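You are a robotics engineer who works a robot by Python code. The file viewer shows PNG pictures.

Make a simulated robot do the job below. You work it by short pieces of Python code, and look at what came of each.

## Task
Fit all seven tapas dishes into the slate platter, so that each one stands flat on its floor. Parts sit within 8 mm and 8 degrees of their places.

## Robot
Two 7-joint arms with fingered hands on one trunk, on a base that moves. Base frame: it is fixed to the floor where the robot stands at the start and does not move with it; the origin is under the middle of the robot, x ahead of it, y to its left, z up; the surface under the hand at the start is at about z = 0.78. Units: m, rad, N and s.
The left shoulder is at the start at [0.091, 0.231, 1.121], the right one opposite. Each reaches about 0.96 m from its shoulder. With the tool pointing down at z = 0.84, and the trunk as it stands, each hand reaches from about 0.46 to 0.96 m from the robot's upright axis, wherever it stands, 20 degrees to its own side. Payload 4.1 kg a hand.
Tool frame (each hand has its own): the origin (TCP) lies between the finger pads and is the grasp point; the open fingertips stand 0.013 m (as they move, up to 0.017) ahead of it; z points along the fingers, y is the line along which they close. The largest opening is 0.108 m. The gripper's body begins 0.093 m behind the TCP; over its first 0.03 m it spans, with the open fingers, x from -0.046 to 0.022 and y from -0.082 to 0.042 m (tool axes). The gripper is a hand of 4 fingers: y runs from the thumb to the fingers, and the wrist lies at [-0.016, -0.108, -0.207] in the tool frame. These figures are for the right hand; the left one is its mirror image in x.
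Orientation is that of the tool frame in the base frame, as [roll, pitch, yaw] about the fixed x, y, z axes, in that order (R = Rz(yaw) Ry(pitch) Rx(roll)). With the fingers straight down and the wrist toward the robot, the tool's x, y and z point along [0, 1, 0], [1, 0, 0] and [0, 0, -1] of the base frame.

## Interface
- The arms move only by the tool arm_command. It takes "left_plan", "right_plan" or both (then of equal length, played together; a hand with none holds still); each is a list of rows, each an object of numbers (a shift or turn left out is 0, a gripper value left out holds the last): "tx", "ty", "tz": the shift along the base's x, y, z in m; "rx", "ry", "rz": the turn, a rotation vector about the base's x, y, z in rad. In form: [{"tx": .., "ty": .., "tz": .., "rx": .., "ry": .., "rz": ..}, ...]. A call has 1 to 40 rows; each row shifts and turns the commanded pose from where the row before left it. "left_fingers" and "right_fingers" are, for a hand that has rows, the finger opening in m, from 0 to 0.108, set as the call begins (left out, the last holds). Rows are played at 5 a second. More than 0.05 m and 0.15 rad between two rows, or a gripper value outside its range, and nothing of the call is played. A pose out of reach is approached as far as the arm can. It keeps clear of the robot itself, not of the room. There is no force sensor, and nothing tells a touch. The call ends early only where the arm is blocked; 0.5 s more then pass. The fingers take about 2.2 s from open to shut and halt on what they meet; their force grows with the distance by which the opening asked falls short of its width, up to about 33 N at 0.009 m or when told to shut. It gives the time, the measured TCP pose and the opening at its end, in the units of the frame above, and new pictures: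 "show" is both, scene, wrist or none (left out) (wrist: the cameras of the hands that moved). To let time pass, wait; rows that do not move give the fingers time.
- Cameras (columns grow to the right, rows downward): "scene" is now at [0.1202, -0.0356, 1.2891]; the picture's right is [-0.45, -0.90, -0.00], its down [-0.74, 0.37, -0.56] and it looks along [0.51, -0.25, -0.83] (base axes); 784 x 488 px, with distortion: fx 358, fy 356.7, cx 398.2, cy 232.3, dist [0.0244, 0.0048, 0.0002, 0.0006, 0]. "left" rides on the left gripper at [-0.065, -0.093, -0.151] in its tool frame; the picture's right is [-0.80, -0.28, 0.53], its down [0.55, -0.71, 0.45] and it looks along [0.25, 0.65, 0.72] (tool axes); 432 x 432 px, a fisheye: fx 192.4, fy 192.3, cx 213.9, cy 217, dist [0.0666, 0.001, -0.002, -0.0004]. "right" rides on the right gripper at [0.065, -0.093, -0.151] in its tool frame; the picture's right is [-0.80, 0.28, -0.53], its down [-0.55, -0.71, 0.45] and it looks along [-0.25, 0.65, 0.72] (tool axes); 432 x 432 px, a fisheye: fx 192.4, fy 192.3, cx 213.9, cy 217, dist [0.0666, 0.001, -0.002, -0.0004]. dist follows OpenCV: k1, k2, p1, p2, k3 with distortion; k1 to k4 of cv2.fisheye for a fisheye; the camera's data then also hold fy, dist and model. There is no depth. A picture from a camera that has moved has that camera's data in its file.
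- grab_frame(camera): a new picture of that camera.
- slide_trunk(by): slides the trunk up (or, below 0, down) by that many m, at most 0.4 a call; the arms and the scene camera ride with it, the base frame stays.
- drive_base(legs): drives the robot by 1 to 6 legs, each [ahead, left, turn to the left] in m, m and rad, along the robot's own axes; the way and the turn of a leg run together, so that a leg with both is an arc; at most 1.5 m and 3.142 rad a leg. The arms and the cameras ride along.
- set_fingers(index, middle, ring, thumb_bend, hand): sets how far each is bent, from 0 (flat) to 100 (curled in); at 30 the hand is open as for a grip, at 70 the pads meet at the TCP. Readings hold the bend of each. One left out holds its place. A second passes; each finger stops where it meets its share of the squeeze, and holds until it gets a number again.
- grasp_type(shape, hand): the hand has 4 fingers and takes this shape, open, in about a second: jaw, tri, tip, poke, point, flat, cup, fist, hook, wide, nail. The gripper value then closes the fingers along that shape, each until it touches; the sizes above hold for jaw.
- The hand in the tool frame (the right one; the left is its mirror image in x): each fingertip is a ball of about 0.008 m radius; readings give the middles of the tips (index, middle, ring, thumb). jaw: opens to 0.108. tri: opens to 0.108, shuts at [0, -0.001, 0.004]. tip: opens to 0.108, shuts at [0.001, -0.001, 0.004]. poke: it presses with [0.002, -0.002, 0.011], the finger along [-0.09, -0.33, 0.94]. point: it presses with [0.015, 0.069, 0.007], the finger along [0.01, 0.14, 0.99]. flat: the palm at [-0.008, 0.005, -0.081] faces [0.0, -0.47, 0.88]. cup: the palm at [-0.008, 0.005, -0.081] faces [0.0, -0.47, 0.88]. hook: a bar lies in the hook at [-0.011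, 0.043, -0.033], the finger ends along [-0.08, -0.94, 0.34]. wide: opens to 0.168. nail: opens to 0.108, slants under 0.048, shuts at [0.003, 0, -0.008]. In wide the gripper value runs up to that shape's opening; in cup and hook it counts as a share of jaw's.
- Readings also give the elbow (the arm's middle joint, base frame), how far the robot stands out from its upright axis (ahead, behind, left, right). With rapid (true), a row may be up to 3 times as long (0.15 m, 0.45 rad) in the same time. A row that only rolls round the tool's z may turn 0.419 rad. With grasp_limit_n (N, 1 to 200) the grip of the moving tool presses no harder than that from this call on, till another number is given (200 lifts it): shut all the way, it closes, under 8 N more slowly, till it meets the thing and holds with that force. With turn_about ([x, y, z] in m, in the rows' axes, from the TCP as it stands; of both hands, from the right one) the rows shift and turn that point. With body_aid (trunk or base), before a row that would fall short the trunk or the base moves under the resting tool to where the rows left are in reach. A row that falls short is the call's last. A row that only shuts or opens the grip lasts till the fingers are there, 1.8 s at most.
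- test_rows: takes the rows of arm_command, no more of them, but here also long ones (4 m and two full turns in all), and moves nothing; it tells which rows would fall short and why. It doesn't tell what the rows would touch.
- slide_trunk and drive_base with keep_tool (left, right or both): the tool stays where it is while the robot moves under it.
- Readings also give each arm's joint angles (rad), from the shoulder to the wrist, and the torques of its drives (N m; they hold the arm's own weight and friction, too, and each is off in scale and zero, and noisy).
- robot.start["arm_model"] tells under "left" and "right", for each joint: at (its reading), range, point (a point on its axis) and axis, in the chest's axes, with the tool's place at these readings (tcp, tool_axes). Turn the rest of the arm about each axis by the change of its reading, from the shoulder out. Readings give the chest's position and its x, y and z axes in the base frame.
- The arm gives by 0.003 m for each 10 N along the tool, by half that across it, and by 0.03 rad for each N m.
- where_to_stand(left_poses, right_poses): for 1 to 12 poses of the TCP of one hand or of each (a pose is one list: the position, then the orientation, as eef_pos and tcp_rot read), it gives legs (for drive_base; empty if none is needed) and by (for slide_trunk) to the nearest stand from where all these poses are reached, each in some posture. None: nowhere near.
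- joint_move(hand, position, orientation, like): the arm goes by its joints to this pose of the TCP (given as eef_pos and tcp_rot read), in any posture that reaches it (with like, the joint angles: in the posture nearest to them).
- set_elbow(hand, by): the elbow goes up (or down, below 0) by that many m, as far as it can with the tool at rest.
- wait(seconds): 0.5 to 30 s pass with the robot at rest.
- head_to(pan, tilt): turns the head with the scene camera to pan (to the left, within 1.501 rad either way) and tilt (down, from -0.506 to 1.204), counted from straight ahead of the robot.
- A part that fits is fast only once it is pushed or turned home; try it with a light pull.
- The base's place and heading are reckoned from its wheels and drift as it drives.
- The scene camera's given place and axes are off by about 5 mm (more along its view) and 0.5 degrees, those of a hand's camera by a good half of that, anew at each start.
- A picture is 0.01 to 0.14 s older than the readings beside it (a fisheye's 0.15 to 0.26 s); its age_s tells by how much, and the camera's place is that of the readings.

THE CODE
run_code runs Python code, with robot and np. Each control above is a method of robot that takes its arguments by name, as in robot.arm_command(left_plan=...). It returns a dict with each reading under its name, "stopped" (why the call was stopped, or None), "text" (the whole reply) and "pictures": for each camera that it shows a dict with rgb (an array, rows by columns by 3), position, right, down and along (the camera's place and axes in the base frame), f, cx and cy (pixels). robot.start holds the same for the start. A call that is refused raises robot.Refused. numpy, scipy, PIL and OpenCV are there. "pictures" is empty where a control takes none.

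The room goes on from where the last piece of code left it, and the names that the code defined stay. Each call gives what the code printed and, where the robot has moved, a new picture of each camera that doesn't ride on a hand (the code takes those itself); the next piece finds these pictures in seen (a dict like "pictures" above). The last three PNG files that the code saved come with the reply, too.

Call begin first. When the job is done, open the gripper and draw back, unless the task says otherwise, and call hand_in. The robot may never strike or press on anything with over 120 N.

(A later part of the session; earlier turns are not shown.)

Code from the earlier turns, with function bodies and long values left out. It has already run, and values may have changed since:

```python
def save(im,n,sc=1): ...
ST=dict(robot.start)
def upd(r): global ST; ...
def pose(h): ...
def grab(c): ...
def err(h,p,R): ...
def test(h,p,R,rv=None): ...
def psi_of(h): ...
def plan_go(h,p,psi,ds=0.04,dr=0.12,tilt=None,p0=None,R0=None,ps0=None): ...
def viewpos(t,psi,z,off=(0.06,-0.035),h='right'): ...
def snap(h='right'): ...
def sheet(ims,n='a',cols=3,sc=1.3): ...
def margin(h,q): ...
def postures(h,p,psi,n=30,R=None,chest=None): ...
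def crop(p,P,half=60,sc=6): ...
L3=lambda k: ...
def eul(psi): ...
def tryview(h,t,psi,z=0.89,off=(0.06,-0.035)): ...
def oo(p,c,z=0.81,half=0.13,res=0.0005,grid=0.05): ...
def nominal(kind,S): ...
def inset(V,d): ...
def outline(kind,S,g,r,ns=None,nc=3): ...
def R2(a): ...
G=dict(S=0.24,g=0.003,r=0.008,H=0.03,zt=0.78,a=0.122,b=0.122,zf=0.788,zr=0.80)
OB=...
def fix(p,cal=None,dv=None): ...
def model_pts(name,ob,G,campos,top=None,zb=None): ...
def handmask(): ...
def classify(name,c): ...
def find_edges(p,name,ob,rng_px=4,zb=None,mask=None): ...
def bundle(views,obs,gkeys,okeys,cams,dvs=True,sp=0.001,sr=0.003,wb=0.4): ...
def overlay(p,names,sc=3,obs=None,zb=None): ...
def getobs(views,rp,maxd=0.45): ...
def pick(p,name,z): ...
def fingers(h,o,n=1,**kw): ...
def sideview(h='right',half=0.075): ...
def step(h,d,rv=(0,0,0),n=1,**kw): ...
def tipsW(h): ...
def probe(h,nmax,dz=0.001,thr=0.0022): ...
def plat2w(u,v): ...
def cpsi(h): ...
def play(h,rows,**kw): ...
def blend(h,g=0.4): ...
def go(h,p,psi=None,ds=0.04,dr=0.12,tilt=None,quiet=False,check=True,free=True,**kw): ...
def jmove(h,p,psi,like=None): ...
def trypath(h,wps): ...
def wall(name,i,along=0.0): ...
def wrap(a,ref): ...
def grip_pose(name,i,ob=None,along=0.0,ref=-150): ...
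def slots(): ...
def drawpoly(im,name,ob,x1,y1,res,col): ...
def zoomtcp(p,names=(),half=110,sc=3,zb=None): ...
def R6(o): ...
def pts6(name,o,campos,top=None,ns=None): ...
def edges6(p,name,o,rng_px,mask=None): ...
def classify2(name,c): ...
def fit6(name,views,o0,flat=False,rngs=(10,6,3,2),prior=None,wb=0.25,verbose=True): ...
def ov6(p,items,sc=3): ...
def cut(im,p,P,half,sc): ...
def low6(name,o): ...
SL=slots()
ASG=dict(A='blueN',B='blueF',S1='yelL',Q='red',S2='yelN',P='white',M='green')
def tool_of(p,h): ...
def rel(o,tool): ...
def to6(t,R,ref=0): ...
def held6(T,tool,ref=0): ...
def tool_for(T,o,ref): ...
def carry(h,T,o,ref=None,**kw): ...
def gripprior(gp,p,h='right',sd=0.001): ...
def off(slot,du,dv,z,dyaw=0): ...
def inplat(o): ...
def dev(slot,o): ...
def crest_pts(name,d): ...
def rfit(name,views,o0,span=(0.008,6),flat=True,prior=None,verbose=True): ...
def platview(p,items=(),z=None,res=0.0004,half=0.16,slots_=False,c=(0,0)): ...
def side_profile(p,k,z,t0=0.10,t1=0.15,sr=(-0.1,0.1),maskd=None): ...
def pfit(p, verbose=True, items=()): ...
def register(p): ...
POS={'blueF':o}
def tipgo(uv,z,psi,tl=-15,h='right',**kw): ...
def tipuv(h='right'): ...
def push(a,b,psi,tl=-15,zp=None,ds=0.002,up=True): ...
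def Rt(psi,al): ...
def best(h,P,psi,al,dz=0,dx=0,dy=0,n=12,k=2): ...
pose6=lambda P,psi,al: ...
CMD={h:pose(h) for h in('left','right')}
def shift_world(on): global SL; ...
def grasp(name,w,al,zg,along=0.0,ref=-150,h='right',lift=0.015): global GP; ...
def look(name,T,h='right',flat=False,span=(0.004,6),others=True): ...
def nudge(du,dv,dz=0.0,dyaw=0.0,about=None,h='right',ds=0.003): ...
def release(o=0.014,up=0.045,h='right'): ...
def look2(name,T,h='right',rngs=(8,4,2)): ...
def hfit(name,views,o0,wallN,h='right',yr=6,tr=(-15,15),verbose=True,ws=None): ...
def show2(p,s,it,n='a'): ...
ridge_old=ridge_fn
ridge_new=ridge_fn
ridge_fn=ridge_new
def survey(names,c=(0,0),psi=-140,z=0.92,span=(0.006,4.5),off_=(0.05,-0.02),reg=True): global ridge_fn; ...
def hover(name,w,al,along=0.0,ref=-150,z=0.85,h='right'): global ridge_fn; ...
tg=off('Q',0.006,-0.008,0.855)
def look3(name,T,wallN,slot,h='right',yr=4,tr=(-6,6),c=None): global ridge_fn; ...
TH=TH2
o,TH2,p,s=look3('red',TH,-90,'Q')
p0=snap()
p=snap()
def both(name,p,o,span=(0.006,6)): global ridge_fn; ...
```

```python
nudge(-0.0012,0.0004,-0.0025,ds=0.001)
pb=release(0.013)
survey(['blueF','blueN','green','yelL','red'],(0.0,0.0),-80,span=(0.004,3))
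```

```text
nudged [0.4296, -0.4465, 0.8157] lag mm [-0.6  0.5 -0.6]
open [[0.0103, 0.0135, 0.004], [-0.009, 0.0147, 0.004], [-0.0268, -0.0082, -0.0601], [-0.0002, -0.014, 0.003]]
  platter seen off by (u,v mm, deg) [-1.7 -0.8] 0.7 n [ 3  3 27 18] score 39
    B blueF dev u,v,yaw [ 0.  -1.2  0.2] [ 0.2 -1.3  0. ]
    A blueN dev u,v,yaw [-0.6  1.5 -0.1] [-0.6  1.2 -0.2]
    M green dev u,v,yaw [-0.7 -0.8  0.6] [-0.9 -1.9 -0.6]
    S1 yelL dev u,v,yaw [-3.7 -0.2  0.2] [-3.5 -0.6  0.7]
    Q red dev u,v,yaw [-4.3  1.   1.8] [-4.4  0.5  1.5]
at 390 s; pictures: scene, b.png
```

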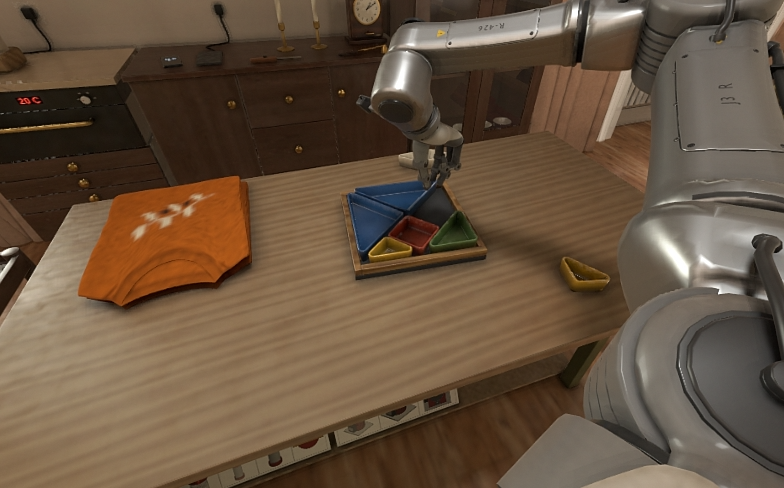

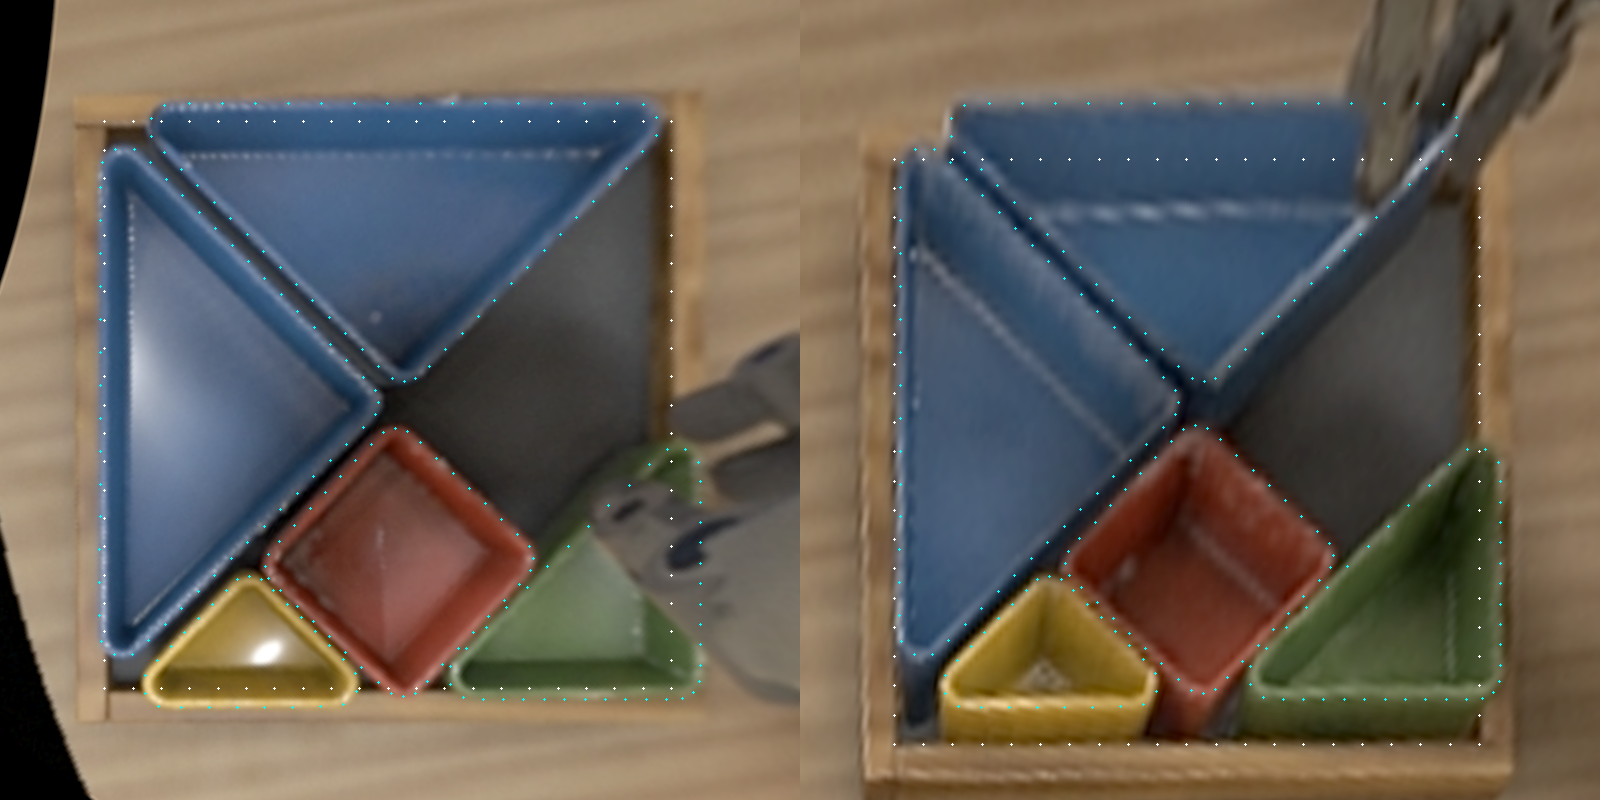

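```python
fingers('right',0.016)
AL=0.002
xy,ps=grip_pose('yelN',1,along=AL,ref=-80); xy2,ps2=grip_pose('yelN',1,SL['S2'],along=AL); print(xy,ps,xy2,ps2)
trypath('right',[([*xy,0.9],ps),([*xy,0.8],ps),([*xy,0.88],ps),([*xy2,0.88],ps2),([*xy2,0.815],ps2)])
go('right',[*xy,0.9],ps)
upd(robot.head_to(pan=-0.9,tilt=0.72))
p=hover('yelN',1,0,along=AL,ref=-80)
```

```text
[ 0.15730846 -0.62356406] -75.15097220586628 [ 0.45170398 -0.48718582] -113.05415641840823
[4, 5, 6, 10, 11] every row is in reach
right at [0.1577, -0.624, 0.899] psi -74.8 err mm [-0.4  0.4  1. ] deg [ 0.1 -0.1 -0.4] q [ 1.52  2.33 -1.75  2.18 -2.05  1.29 -1.56]
right at [0.1552, -0.6232, 0.849] psi -74.8 err mm [ 2.1 -0.4  1. ] deg [ 0.1 -0.  -0.3] q [ 1.51  2.26 -1.89  2.18 -2.16  1.2  -1.43]
yelN ridge [0.1509, -0.6071, 101.6125, 0.7815, 0.0, 0.0] score 0.474
yelN ridge [0.1504, -0.6082, 103.0717, 0.7815, 0.0, 0.0] score 0.543
  was [  0.1513  -0.6085 104.849 ] elbow [-0.1732, -0.5807, 1.2136]
at 395 s; pictures: scene, a.png
```

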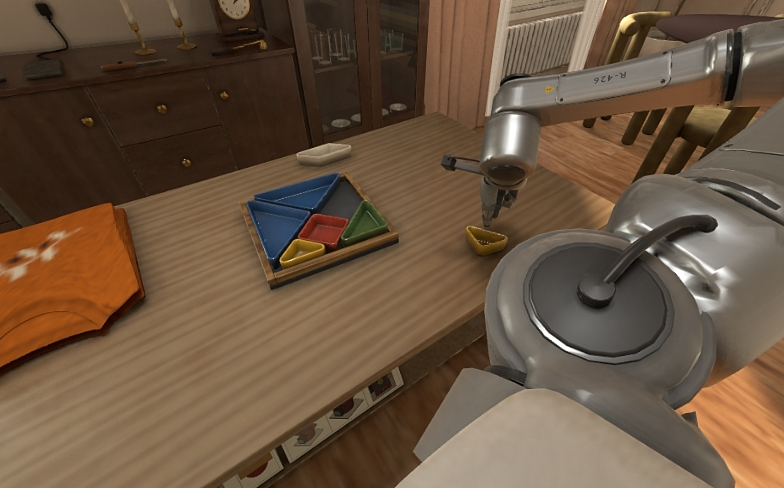

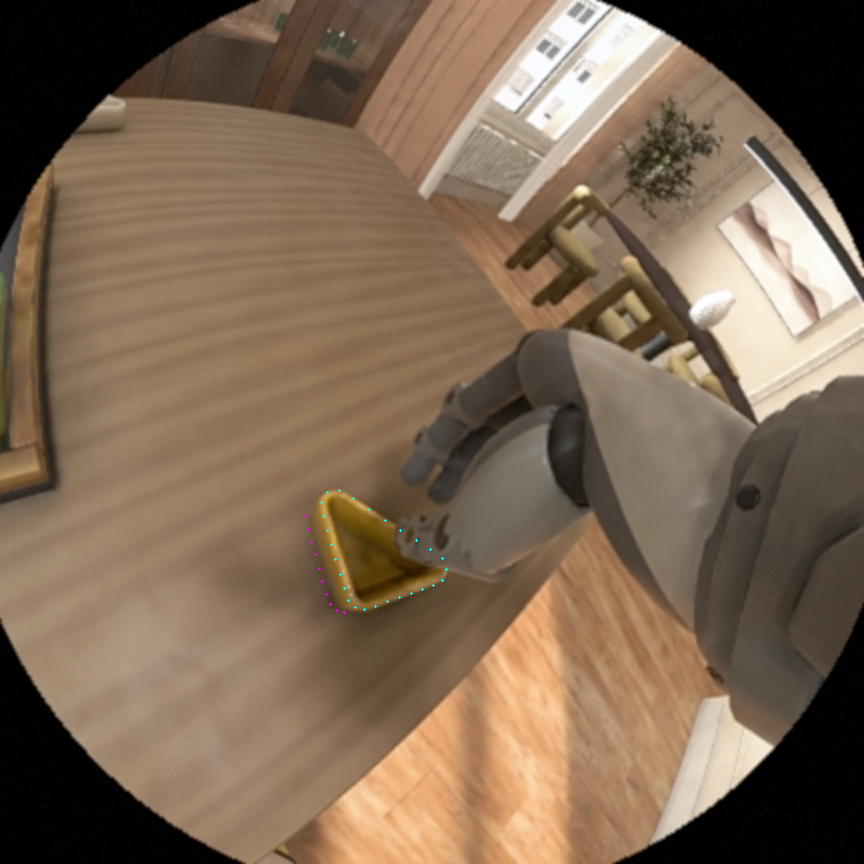

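```python
OB['yelN']=np.array([0.1508,-0.608,104.2])
TH=grasp('yelN',1,0,0.8035,along=AL,ref=-80)
p=snap(); s=grab('scene'); o0=held6(TH,tool_of(p,'right'),104)
o=hfit('yelN',[p],o0,180,yr=8,tr=(-9,9)); o=hfit('yelN',[p,s],o0,180,yr=8,tr=(-9,9)); show2(p,s,[('yelN',o)])
```

```text
right at [0.1571, -0.6237, 0.8276] psi -75.7 err mm [-0.4  0.6 -1.6] deg [ 0.   0.1 -0.1] q [ 1.48  2.22 -1.94  2.17 -2.21  1.16 -1.34]
right at [0.1582, -0.6233, 0.8042] psi -76.2 err mm [-1.5  0.2 -0.7] deg [-0.1  0.   0.4] q [ 1.45  2.16 -1.99  2.17 -2.26  1.13 -1.24]
[[0.0109, 0.0057, 0.003], [-0.0086, 0.0052, 0.0042], [-0.027, -0.0058, -0.0691], [0.0012, -0.0078, 0.0025]] [0.1579, -0.6234, 0.8043]
yelN held [0.1496, -0.6099, 97.47, 0.7959, -6.4613, 0.9865] x(yaw,tilt+=far side up,roll,n,t,z) [-6.5 -6.2 -2.2 -1.9 -1.3  0.6] score 0.559 low/high [0.7922 0.799 ]
yelN held [0.1514, -0.61, 98.2935, 0.7951, -4.5268, -0.35] x(yaw,tilt+=far side up,roll,n,t,z) [-5.6 -4.6 -0.6 -0.7 -0.1 -0.6] score 0.495 low/high [0.7924 0.7967]
at 401 s; pictures: scene, a.png
```

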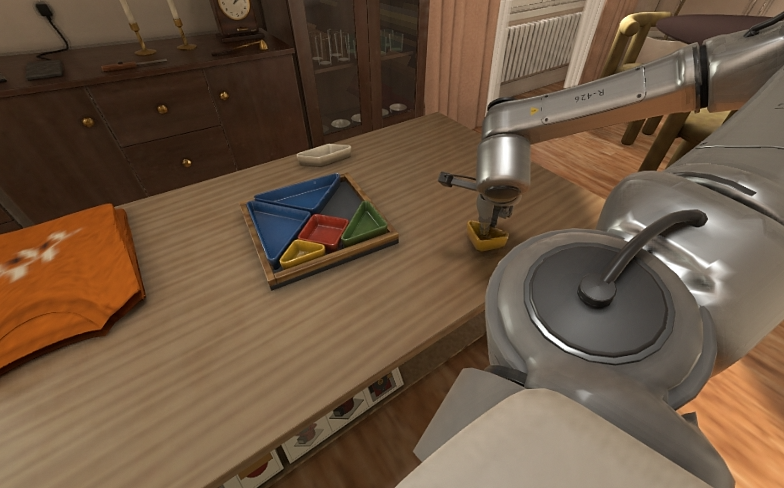

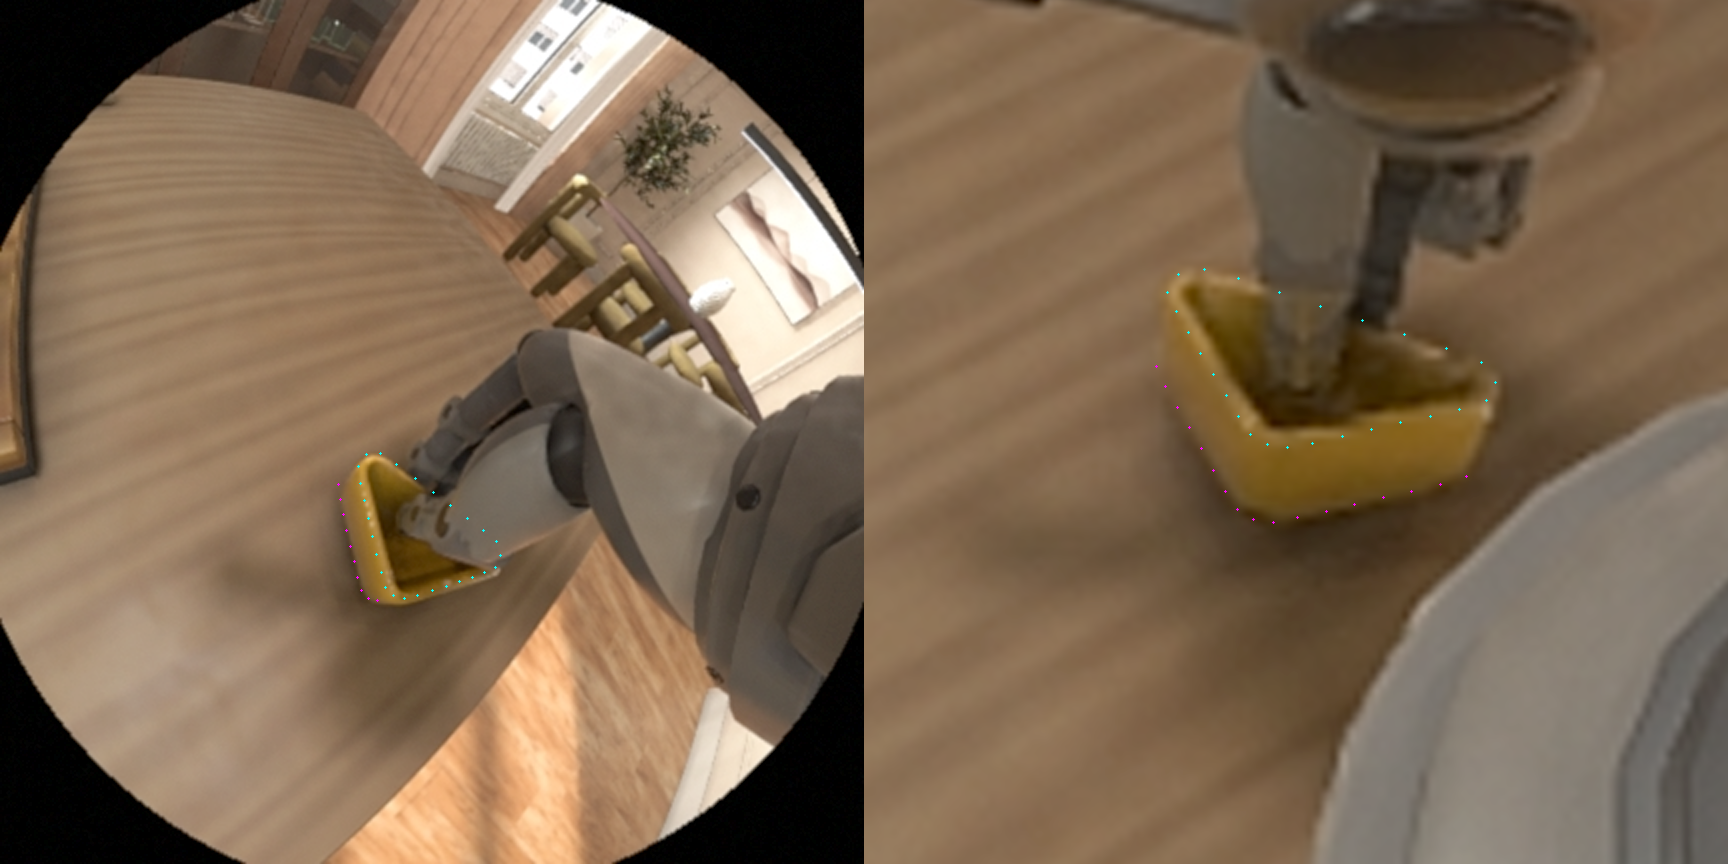

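```python
o[4]*=0.5; TH=rel(o,tool_of(p,'right'))
carry('right',TH,[*o[:3],0.855,0,0],ds=0.008)
upd(robot.head_to(pan=-0.66,tilt=0.68))
tg=off('S2',-0.001,-0.005,0.855)
carry('right',TH,tg,ds=0.015,dr=0.06)
tg[3]=0.831; carry('right',TH,tg,ds=0.006)
o,TH2,p,s=look3('yelN',TH,180,'S2')
```

```text
right at [0.1569, -0.6261, 0.8808] psi -76.2 err mm [-0.4  0.6 -2.4] deg [-0.1  0.1 -0. ] q [ 1.53  2.31 -1.82  2.15 -2.04  1.24 -1.54]
right at [0.4506, -0.4908, 0.8788] psi -107.7 err mm [-1.  -1.  -0.4] deg [0.3 0.2 0.2] q [ 1.58  1.31 -1.73  1.42 -1.74  1.69 -0.87]
right at [0.45, -0.4929, 0.8552] psi -107.5 err mm [-0.4  1.1 -0.8] deg [ 0.  -0.3 -0.1] q [ 1.54  1.29 -1.73  1.41 -1.74  1.66 -0.86]
yelN held [0.4524, -0.475, 71.0076, 0.8322, -3.3615, -1.9281] x(yaw,tilt+=far side up,roll,n,t,z) [ 4.  -2.3  3.2 -2.4 -2.   0.9] score 0.302 low/high [0.8303 0.8349]
yelN held [0.4512, -0.4758, 68.2833, 0.8317, -0.403, -0.0277] x(yaw,tilt+=far side up,roll,n,t,z) [ 1.3 -0.2  0.4 -0.3 -2.5 -0.3] score 0.551 low/high [0.8315 0.8319]
  dev [-2.1 -4.6  4.1] [-2.9 -5.8  1.3] pred [-0.3 -5.9  0.1] tips [[0.0124, 0.0054, 0.0033], [-0.0088, 0.0041, 0.0042], [-0.0271, -0.0041, -0.0711], [0.0005, -0.0099, 0.0026]]
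  others here: {'blueF': [0.3, -0.9, -0.3], 'blueN': [-0.3, 0.7, 0.3], 'green': [-3.2, 3.0, 2.3], 'yelL': [-4.1, 0.0, 0.4], 'red': [-4.2, 1.0, 1.7]}
at 411 s; pictures: scene, a.png, b.png
```

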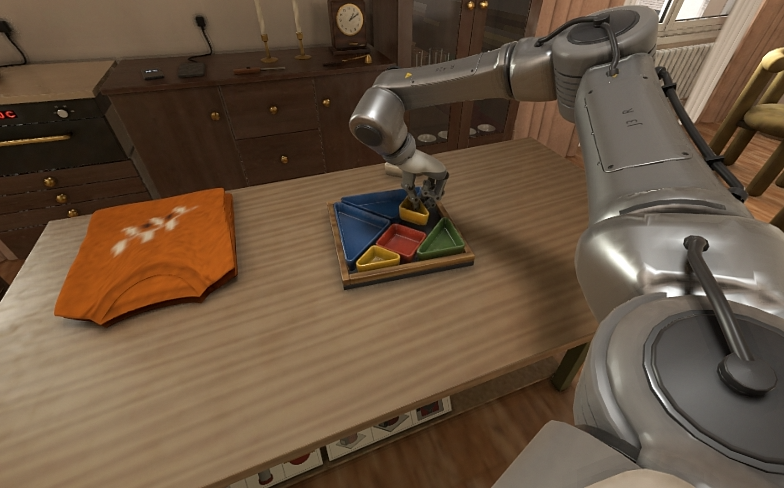

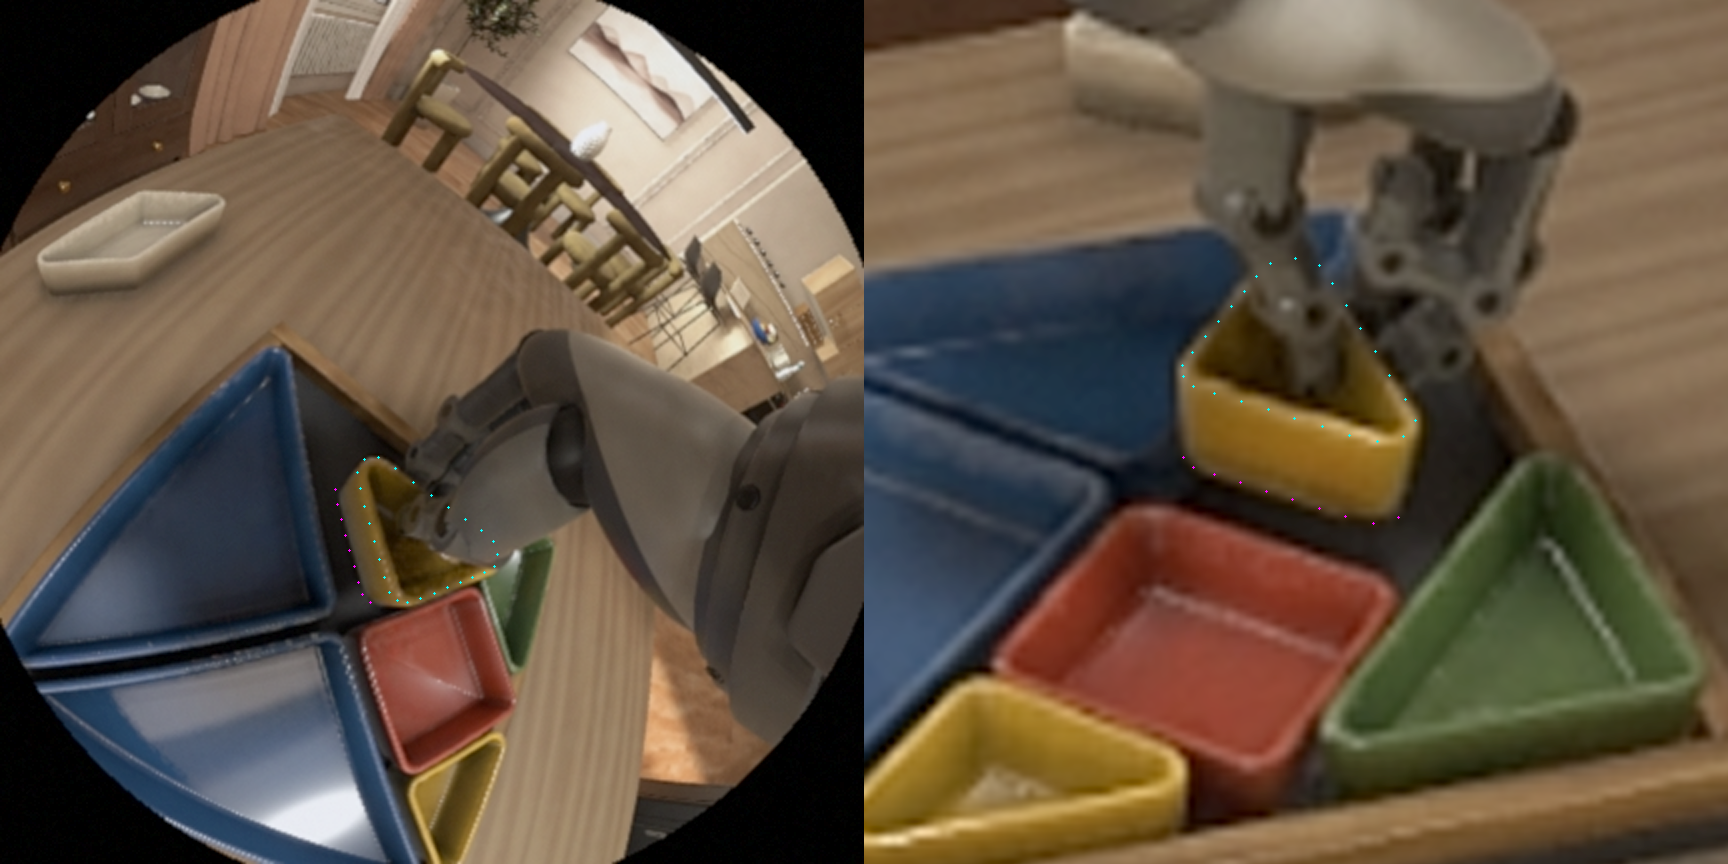

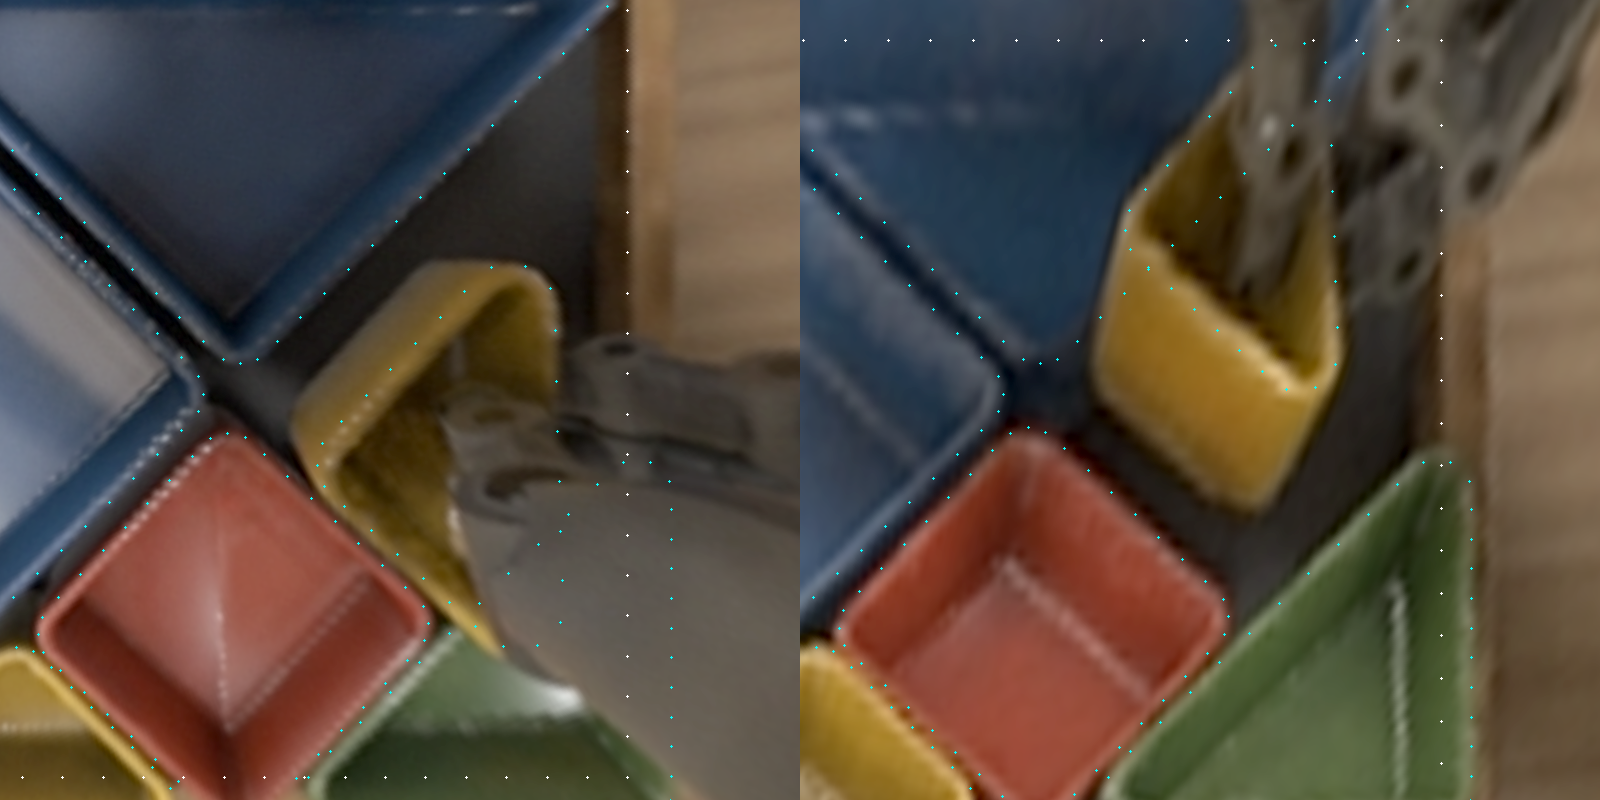

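```python
nudge(0.001,0,0,-1.5,o)
nudge(0,0,0.8188-CMD['right'][0][2],ds=0.003)
p0=snap(); print(ST['right_fingertips'])
POS['yelN']=both('yelN',p0,off('S2',-0.001,-0.005,G['zf']+0.001))
for k in ('blueF','red'): both(k,p0,POS[k],(0.004,3))
s=grab('scene')
save(np.hstack([platview(q_,POS.items(),half=0.11,res=0.000275,c=(0,-0.04)) for q_ in(p0,s)]),'b')
```

```text
nudged [0.4497, -0.4927, 0.8555] lag mm [-0.5 -0.1  0.8]
nudged [0.4496, -0.4929, 0.8189] lag mm [-0.6 -0.3  0.1]
[[0.0089, 0.0052, 0.0047], [-0.0088, 0.0041, 0.0042], [-0.0271, -0.0041, -0.0711], [0.0005, -0.0099, 0.0026]]
    S2 yelN [-5.2 -2.1  1.1] [-6.5 -2.4  0.3]
    B blueF [ 0.1 -0.  -0.4] [-0.2 -0.2  0. ]
    Q red [-4.3  2.4  1.8] [-4.5  2.6  1.8]
at 415 s; pictures: scene, b.png
```

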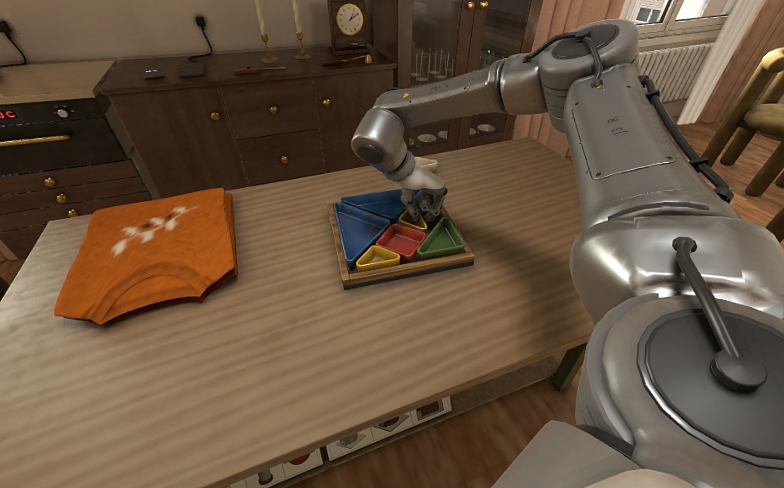

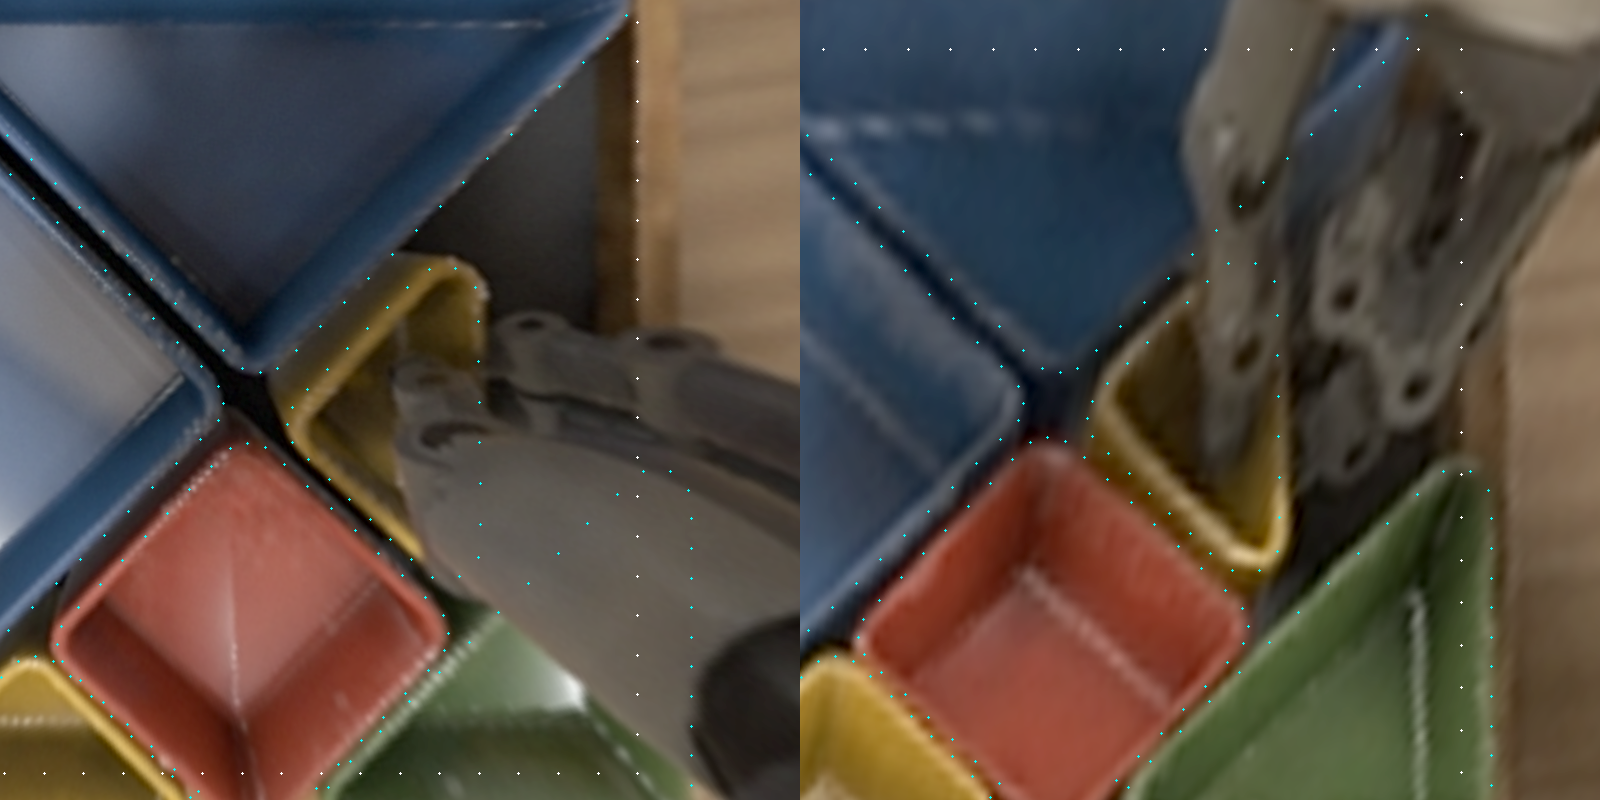

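```python
nudge(0.0025,0.008,0,ds=0.002)
nudge(0,0,-0.0025,ds=0.001)
pb=release(0.012)
POS['yelN']=off('S2',-0.002,0.004,G['zf'])
p=survey(['blueF','blueN','green','yelL','red','yelN'],(0.0,-0.02),-140,span=(0.004,3))
```

```text
nudged [0.4542, -0.486, 0.818] lag mm [-1.5  0.2 -0.8]
nudged [0.4539, -0.484, 0.8162] lag mm [-1.8  2.2 -0.1]
open [[0.0102, 0.0133, 0.0041], [-0.0083, 0.0134, 0.0057], [-0.0268, -0.0067, -0.0598], [-0.0004, -0.0145, 0.0031]]
  platter seen off by (u,v mm, deg) [-1.7  0.5] 0.2 n [ 1  1 13 24] score 31
    B blueF dev u,v,yaw [ 1.   0.8 -0.3] [ 0.7  0.9 -0.3]
    A blueN dev u,v,yaw [ 0.   2.4 -0.2] [-0.   1.3  0.3]
    M green dev u,v,yaw [ 2.9 -3.4  1.1] [ 0.7 -4.   1.1]
    S1 yelL dev u,v,yaw [-3.4  0.7  0.2] [-4.4  1.2 -0.1]
    Q red dev u,v,yaw [-3.5  1.8  2. ] [-3.3  1.4 -0.7]
    S2 yelN dev u,v,yaw [-0.4  6.7 -1.5] [-0.7  6.2 -1.4]
at 424 s; pictures: scene, b.png
```

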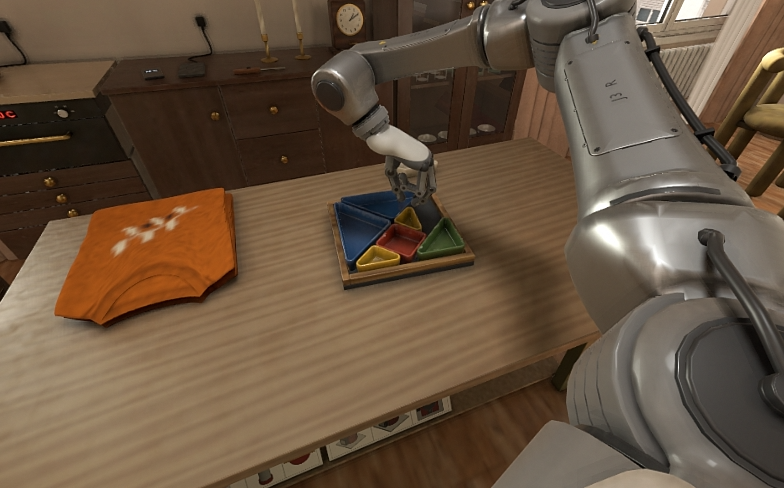

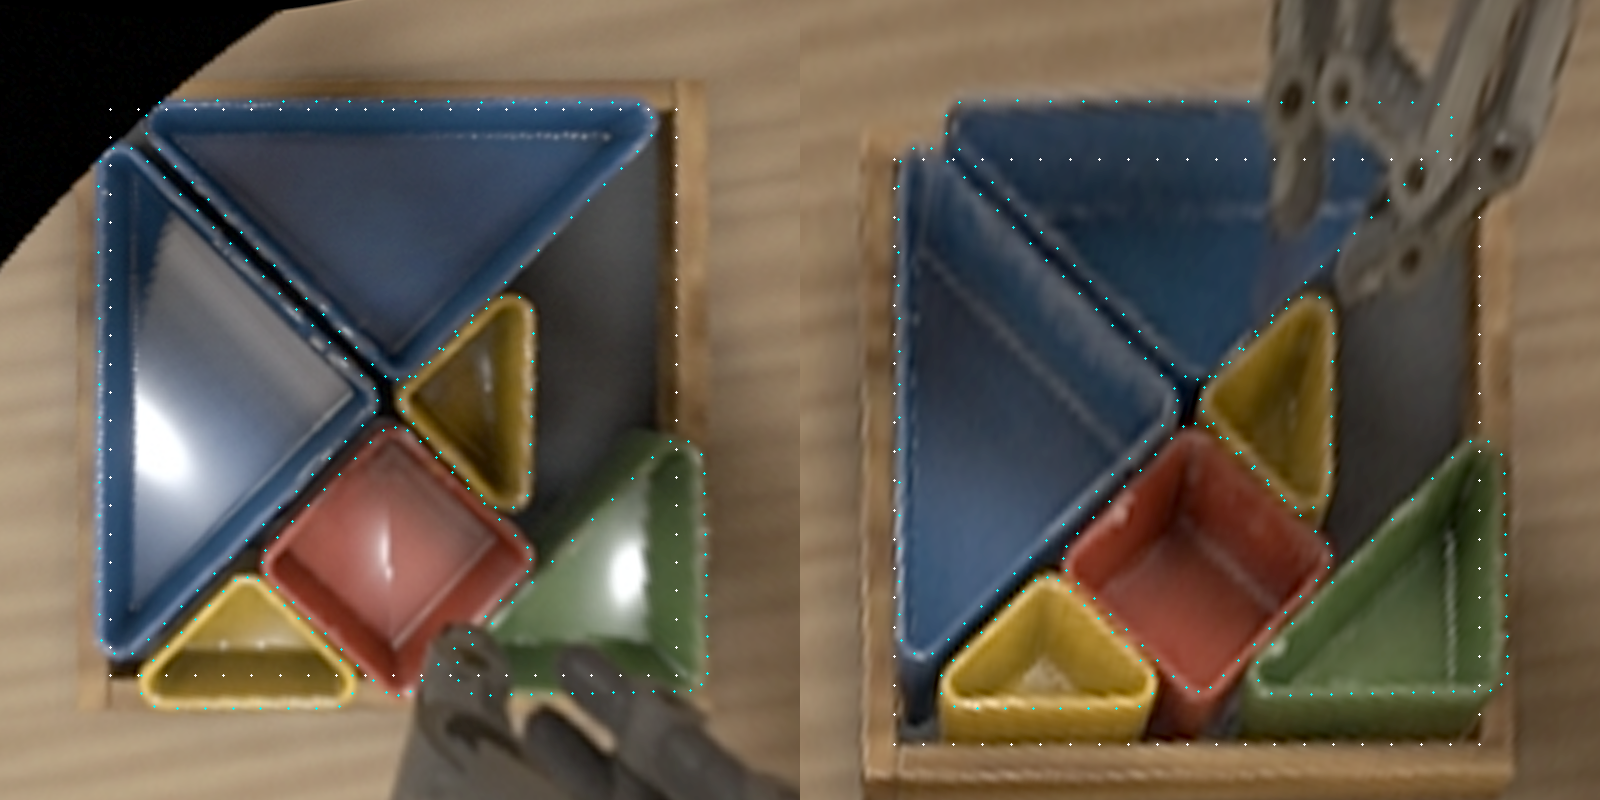

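```python
POS['green']=off('M',-0.0008,-0.002,G['zf'])
xy,ps=grip_pose('white',2,ref=0); SP=[*SL['P'][:2],SL['P'][2]-180]; xy2,ps2=grip_pose('white',2,SP); print(xy,ps,xy2,ps2)
for dx,dy in [(0.14,0),(0.12,-0.1)]:
    print('==',dx,dy)
    for lab,P,psi in [('pick',[*xy,0.807],ps),('place',[*xy2,0.823],ps2)]:
        ch=(np.array(ST['chest position'])+[dx,dy,0],np.array(ST['chest axes']).T)
        out=postures('right',P,psi,30,Rt(psi,4),ch); print(lab)
        for m_,q,el in sorted([o for o in out if o[1][2]<-0.3 and o[0]>0.1],key=lambda a:(a[1][5]>0,a[1][0])): print('  ',round(m_,2),np.round(q,2),np.round(el,2))
```

```text
[ 0.69639473 -0.65814394] -15.704030248481004 [ 0.4540941  -0.55354997] -113.05415641840824
== 0.14 0
pick
   0.84 [ 0.68  1.04 -0.3   1.1   0.95 -1.17  0.22] [ 0.28 -0.53  0.97]
   1.07 [ 0.82  1.25 -0.82  1.14  1.26 -0.93  0.37] [ 0.27 -0.56  1.04]
place
   0.12 [ 1.91  1.55 -2.45  2.13  1.38 -1.37  2.81] [ 0.22 -0.56  1.25]
   0.16 [ 0.64  1.53 -0.72  1.74 -1.98  1.85 -0.84] [ 0.18 -0.6   1.1 ]
   0.52 [ 1.6   1.6  -1.99  1.73 -1.74  1.49 -0.73] [ 0.22 -0.58  1.21]
   0.2 [ 1.87  1.52 -2.36  1.72 -1.66  1.35 -0.71] [ 0.23 -0.56  1.24]
== 0.12 -0.1
pick
   0.75 [ 0.67  0.98 -0.36  1.33  0.83 -1.26  0.48] [ 0.27 -0.62  0.95]
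   1.08 [ 0.91  1.26 -1.03  1.39  1.13 -0.92  0.73] [ 0.26 -0.66  1.06]
   1.12 [ 1.06  1.31 -1.3   1.4   1.21 -0.81  0.8 ] [ 0.27 -0.66  1.09]
place
   0.1 [ 1.    1.41 -1.09  1.82 -1.87  1.9  -0.57] [ 0.23 -0.68  1.11]
   0.13 [ 1.03  1.42 -1.14  1.82 -1.86  1.88 -0.56] [ 0.23 -0.67  1.12]
   0.45 [ 1.62  1.42 -1.95  1.81 -1.67  1.56 -0.5 ] [ 0.26 -0.64  1.21]
   0.15 [ 1.93  1.29 -2.42  1.8  -1.52  1.32 -0.49] [ 0.28 -0.6   1.27]
at 424 s; pictures: none, as the robot has not moved
```

```python
go('right',[0.40,-0.55,1.05],-60)
jmove('right',[0.40,-0.55,1.05],-60,like=[1.6,1.65,-1.6,1.9,1.24,-1.45,1.7])
r=upd(robot.drive_base(legs=[[0.14,0,0]])); print(ST['robot x, y, heading'],r['stopped'])
CMD={h:pose(h) for h in('left','right')}
fingers('right',0.018)
trypath('right',[([*xy,0.9],ps),([*xy,0.8],ps),([*xy,0.88],ps),([0.42,-0.72,0.88],-85),([0.42,-0.72,0.80],-85)])
go('right',[*xy,0.92],ps)
upd(robot.head_to(pan=-0.75,tilt=0.7))
p=hover('white',2,4,ref=0)
```

```text
right at [0.4002, -0.5495, 1.0498] psi -60.1 err mm [-0.2 -0.5  0.2] deg [-0.  -0.1  0.1] q [ 2.07  1.74 -1.9   1.69 -1.82  1.49 -1.8 ]
right jm [0.3999, -0.549, 1.0502] -59.9 [ 1.62  1.78 -1.49  2.09  1.24 -1.57  1.69] [0.0095, -0.5898, 1.2288]
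[-0.0081, -0.0023, -0.005] None
[3, 4, 5, 9, 10] every row is in reach
right at [0.6962, -0.6589, 0.9199] psi -15.7 err mm [0.2 0.8 0.1] deg [ 0.  0. -0.] q [ 1.36  1.49 -1.56  1.32  1.55 -0.74  0.49]
right at [0.6976, -0.659, 0.8485] psi -15.7 err mm [-1.2  0.9  1.5] deg [-0.1  0.   0. ] q [ 1.26  1.4  -1.56  1.23  1.58 -0.71  0.46]
white ridge [0.6661, -0.647, -105.0506, 0.7815, 0.0, 0.0] score 0.485
white ridge [0.6672, -0.6473, -104.773, 0.7815, 0.0, 0.0] score 0.436
  was [   0.6715   -0.6511 -105.704 ] elbow [0.2763, -0.5654, 1.1443]
at 438 s; pictures: scene, a.png
```

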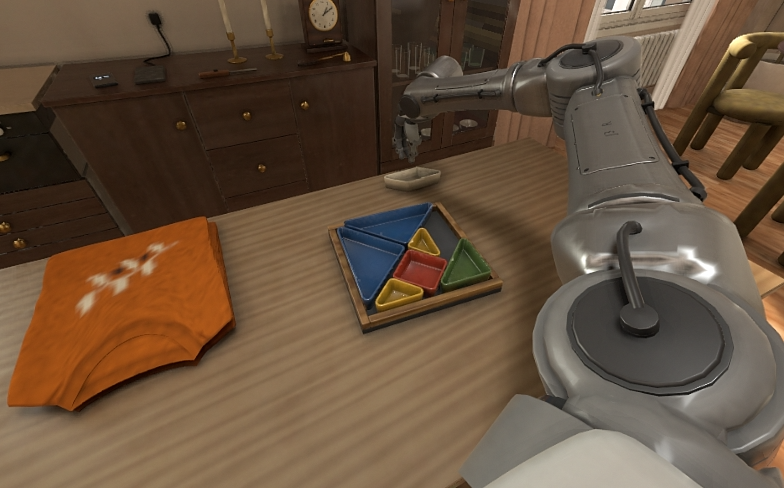

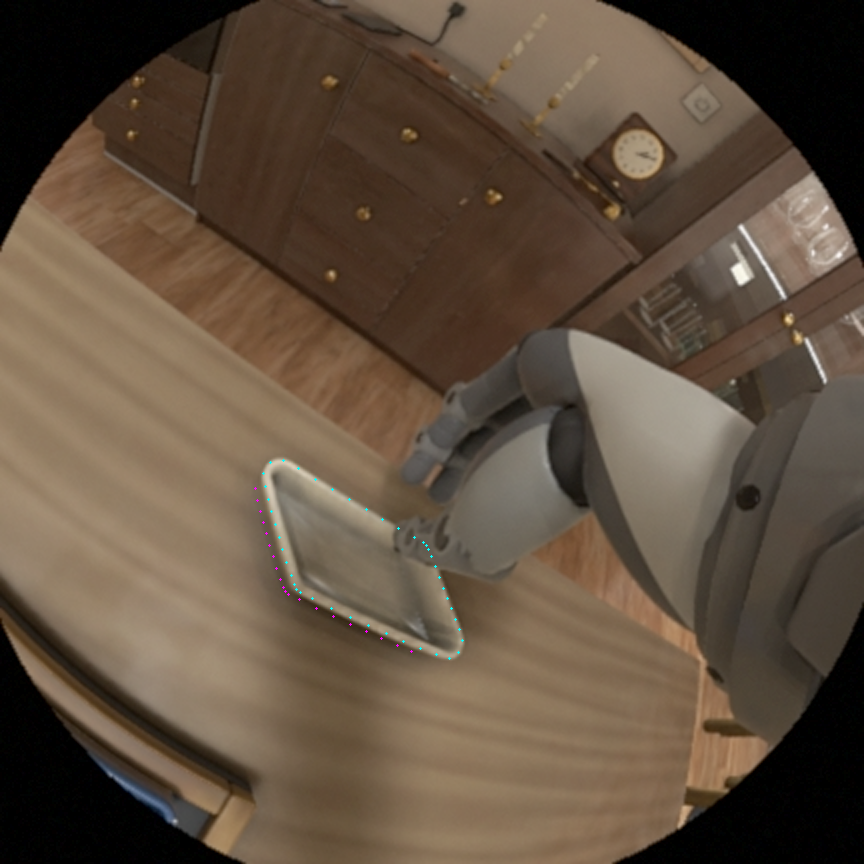

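```python
TH=grasp('white',2,4,0.8065,ref=0,lift=0.012)
upd(robot.wait(seconds=2))
p=snap(); s=grab('scene'); o0=held6(TH,tool_of(p,'right'),-105)
o=hfit('white',[p],o0,90,yr=8,tr=(-9,9)); o=hfit('white',[p,s],o0,90,yr=8,tr=(-9,9)); show2(p,s,[('white',o)]); print(ST['right_fingertips'])
```

```text
right at [0.6904, -0.6531, 0.8256] psi -14.8 err mm [ 1.3 -0.7  0.4] deg [ 0.2 -0.1 -0.1] q [ 1.25  1.4  -1.6   1.26  1.56 -0.65  0.49]
right at [0.6938, -0.653, 0.8049] psi -14.8 err mm [-2.1 -0.8  1.6] deg [ 0.2 -0.1 -0.1] q [ 1.22  1.38 -1.6   1.24  1.56 -0.62  0.49]
[[0.008, 0.0062, 0.0039], [-0.0075, 0.0087, 0.0031], [-0.0261, -0.0047, -0.0708], [0.001, -0.0075, 0.0018]] [0.6939, -0.6532, 0.8045]
white held [0.67, -0.6501, -104.0041, 0.7946, -5.2956, -8.3538] x(yaw,tilt+=far side up,roll,n,t,z) [ 0.8 -9.1 -3.1 -0.2  0.8  3.5] score 0.486 low/high [0.7886 0.8007]
white held [0.6679, -0.6481, -103.5734, 0.7949, -2.1124, -2.8506] x(yaw,tilt+=far side up,roll,n,t,z) [ 1.2 -3.  -1.4  0.1  1.5  1.4] score 0.396 low/high [0.7927 0.7972]
[[0.0099, 0.0071, 0.0041], [-0.01, 0.0078, 0.0031], [-0.0261, -0.0047, -0.0708], [0.001, -0.0075, 0.0018]]
at 447 s; pictures: scene, a.png
```

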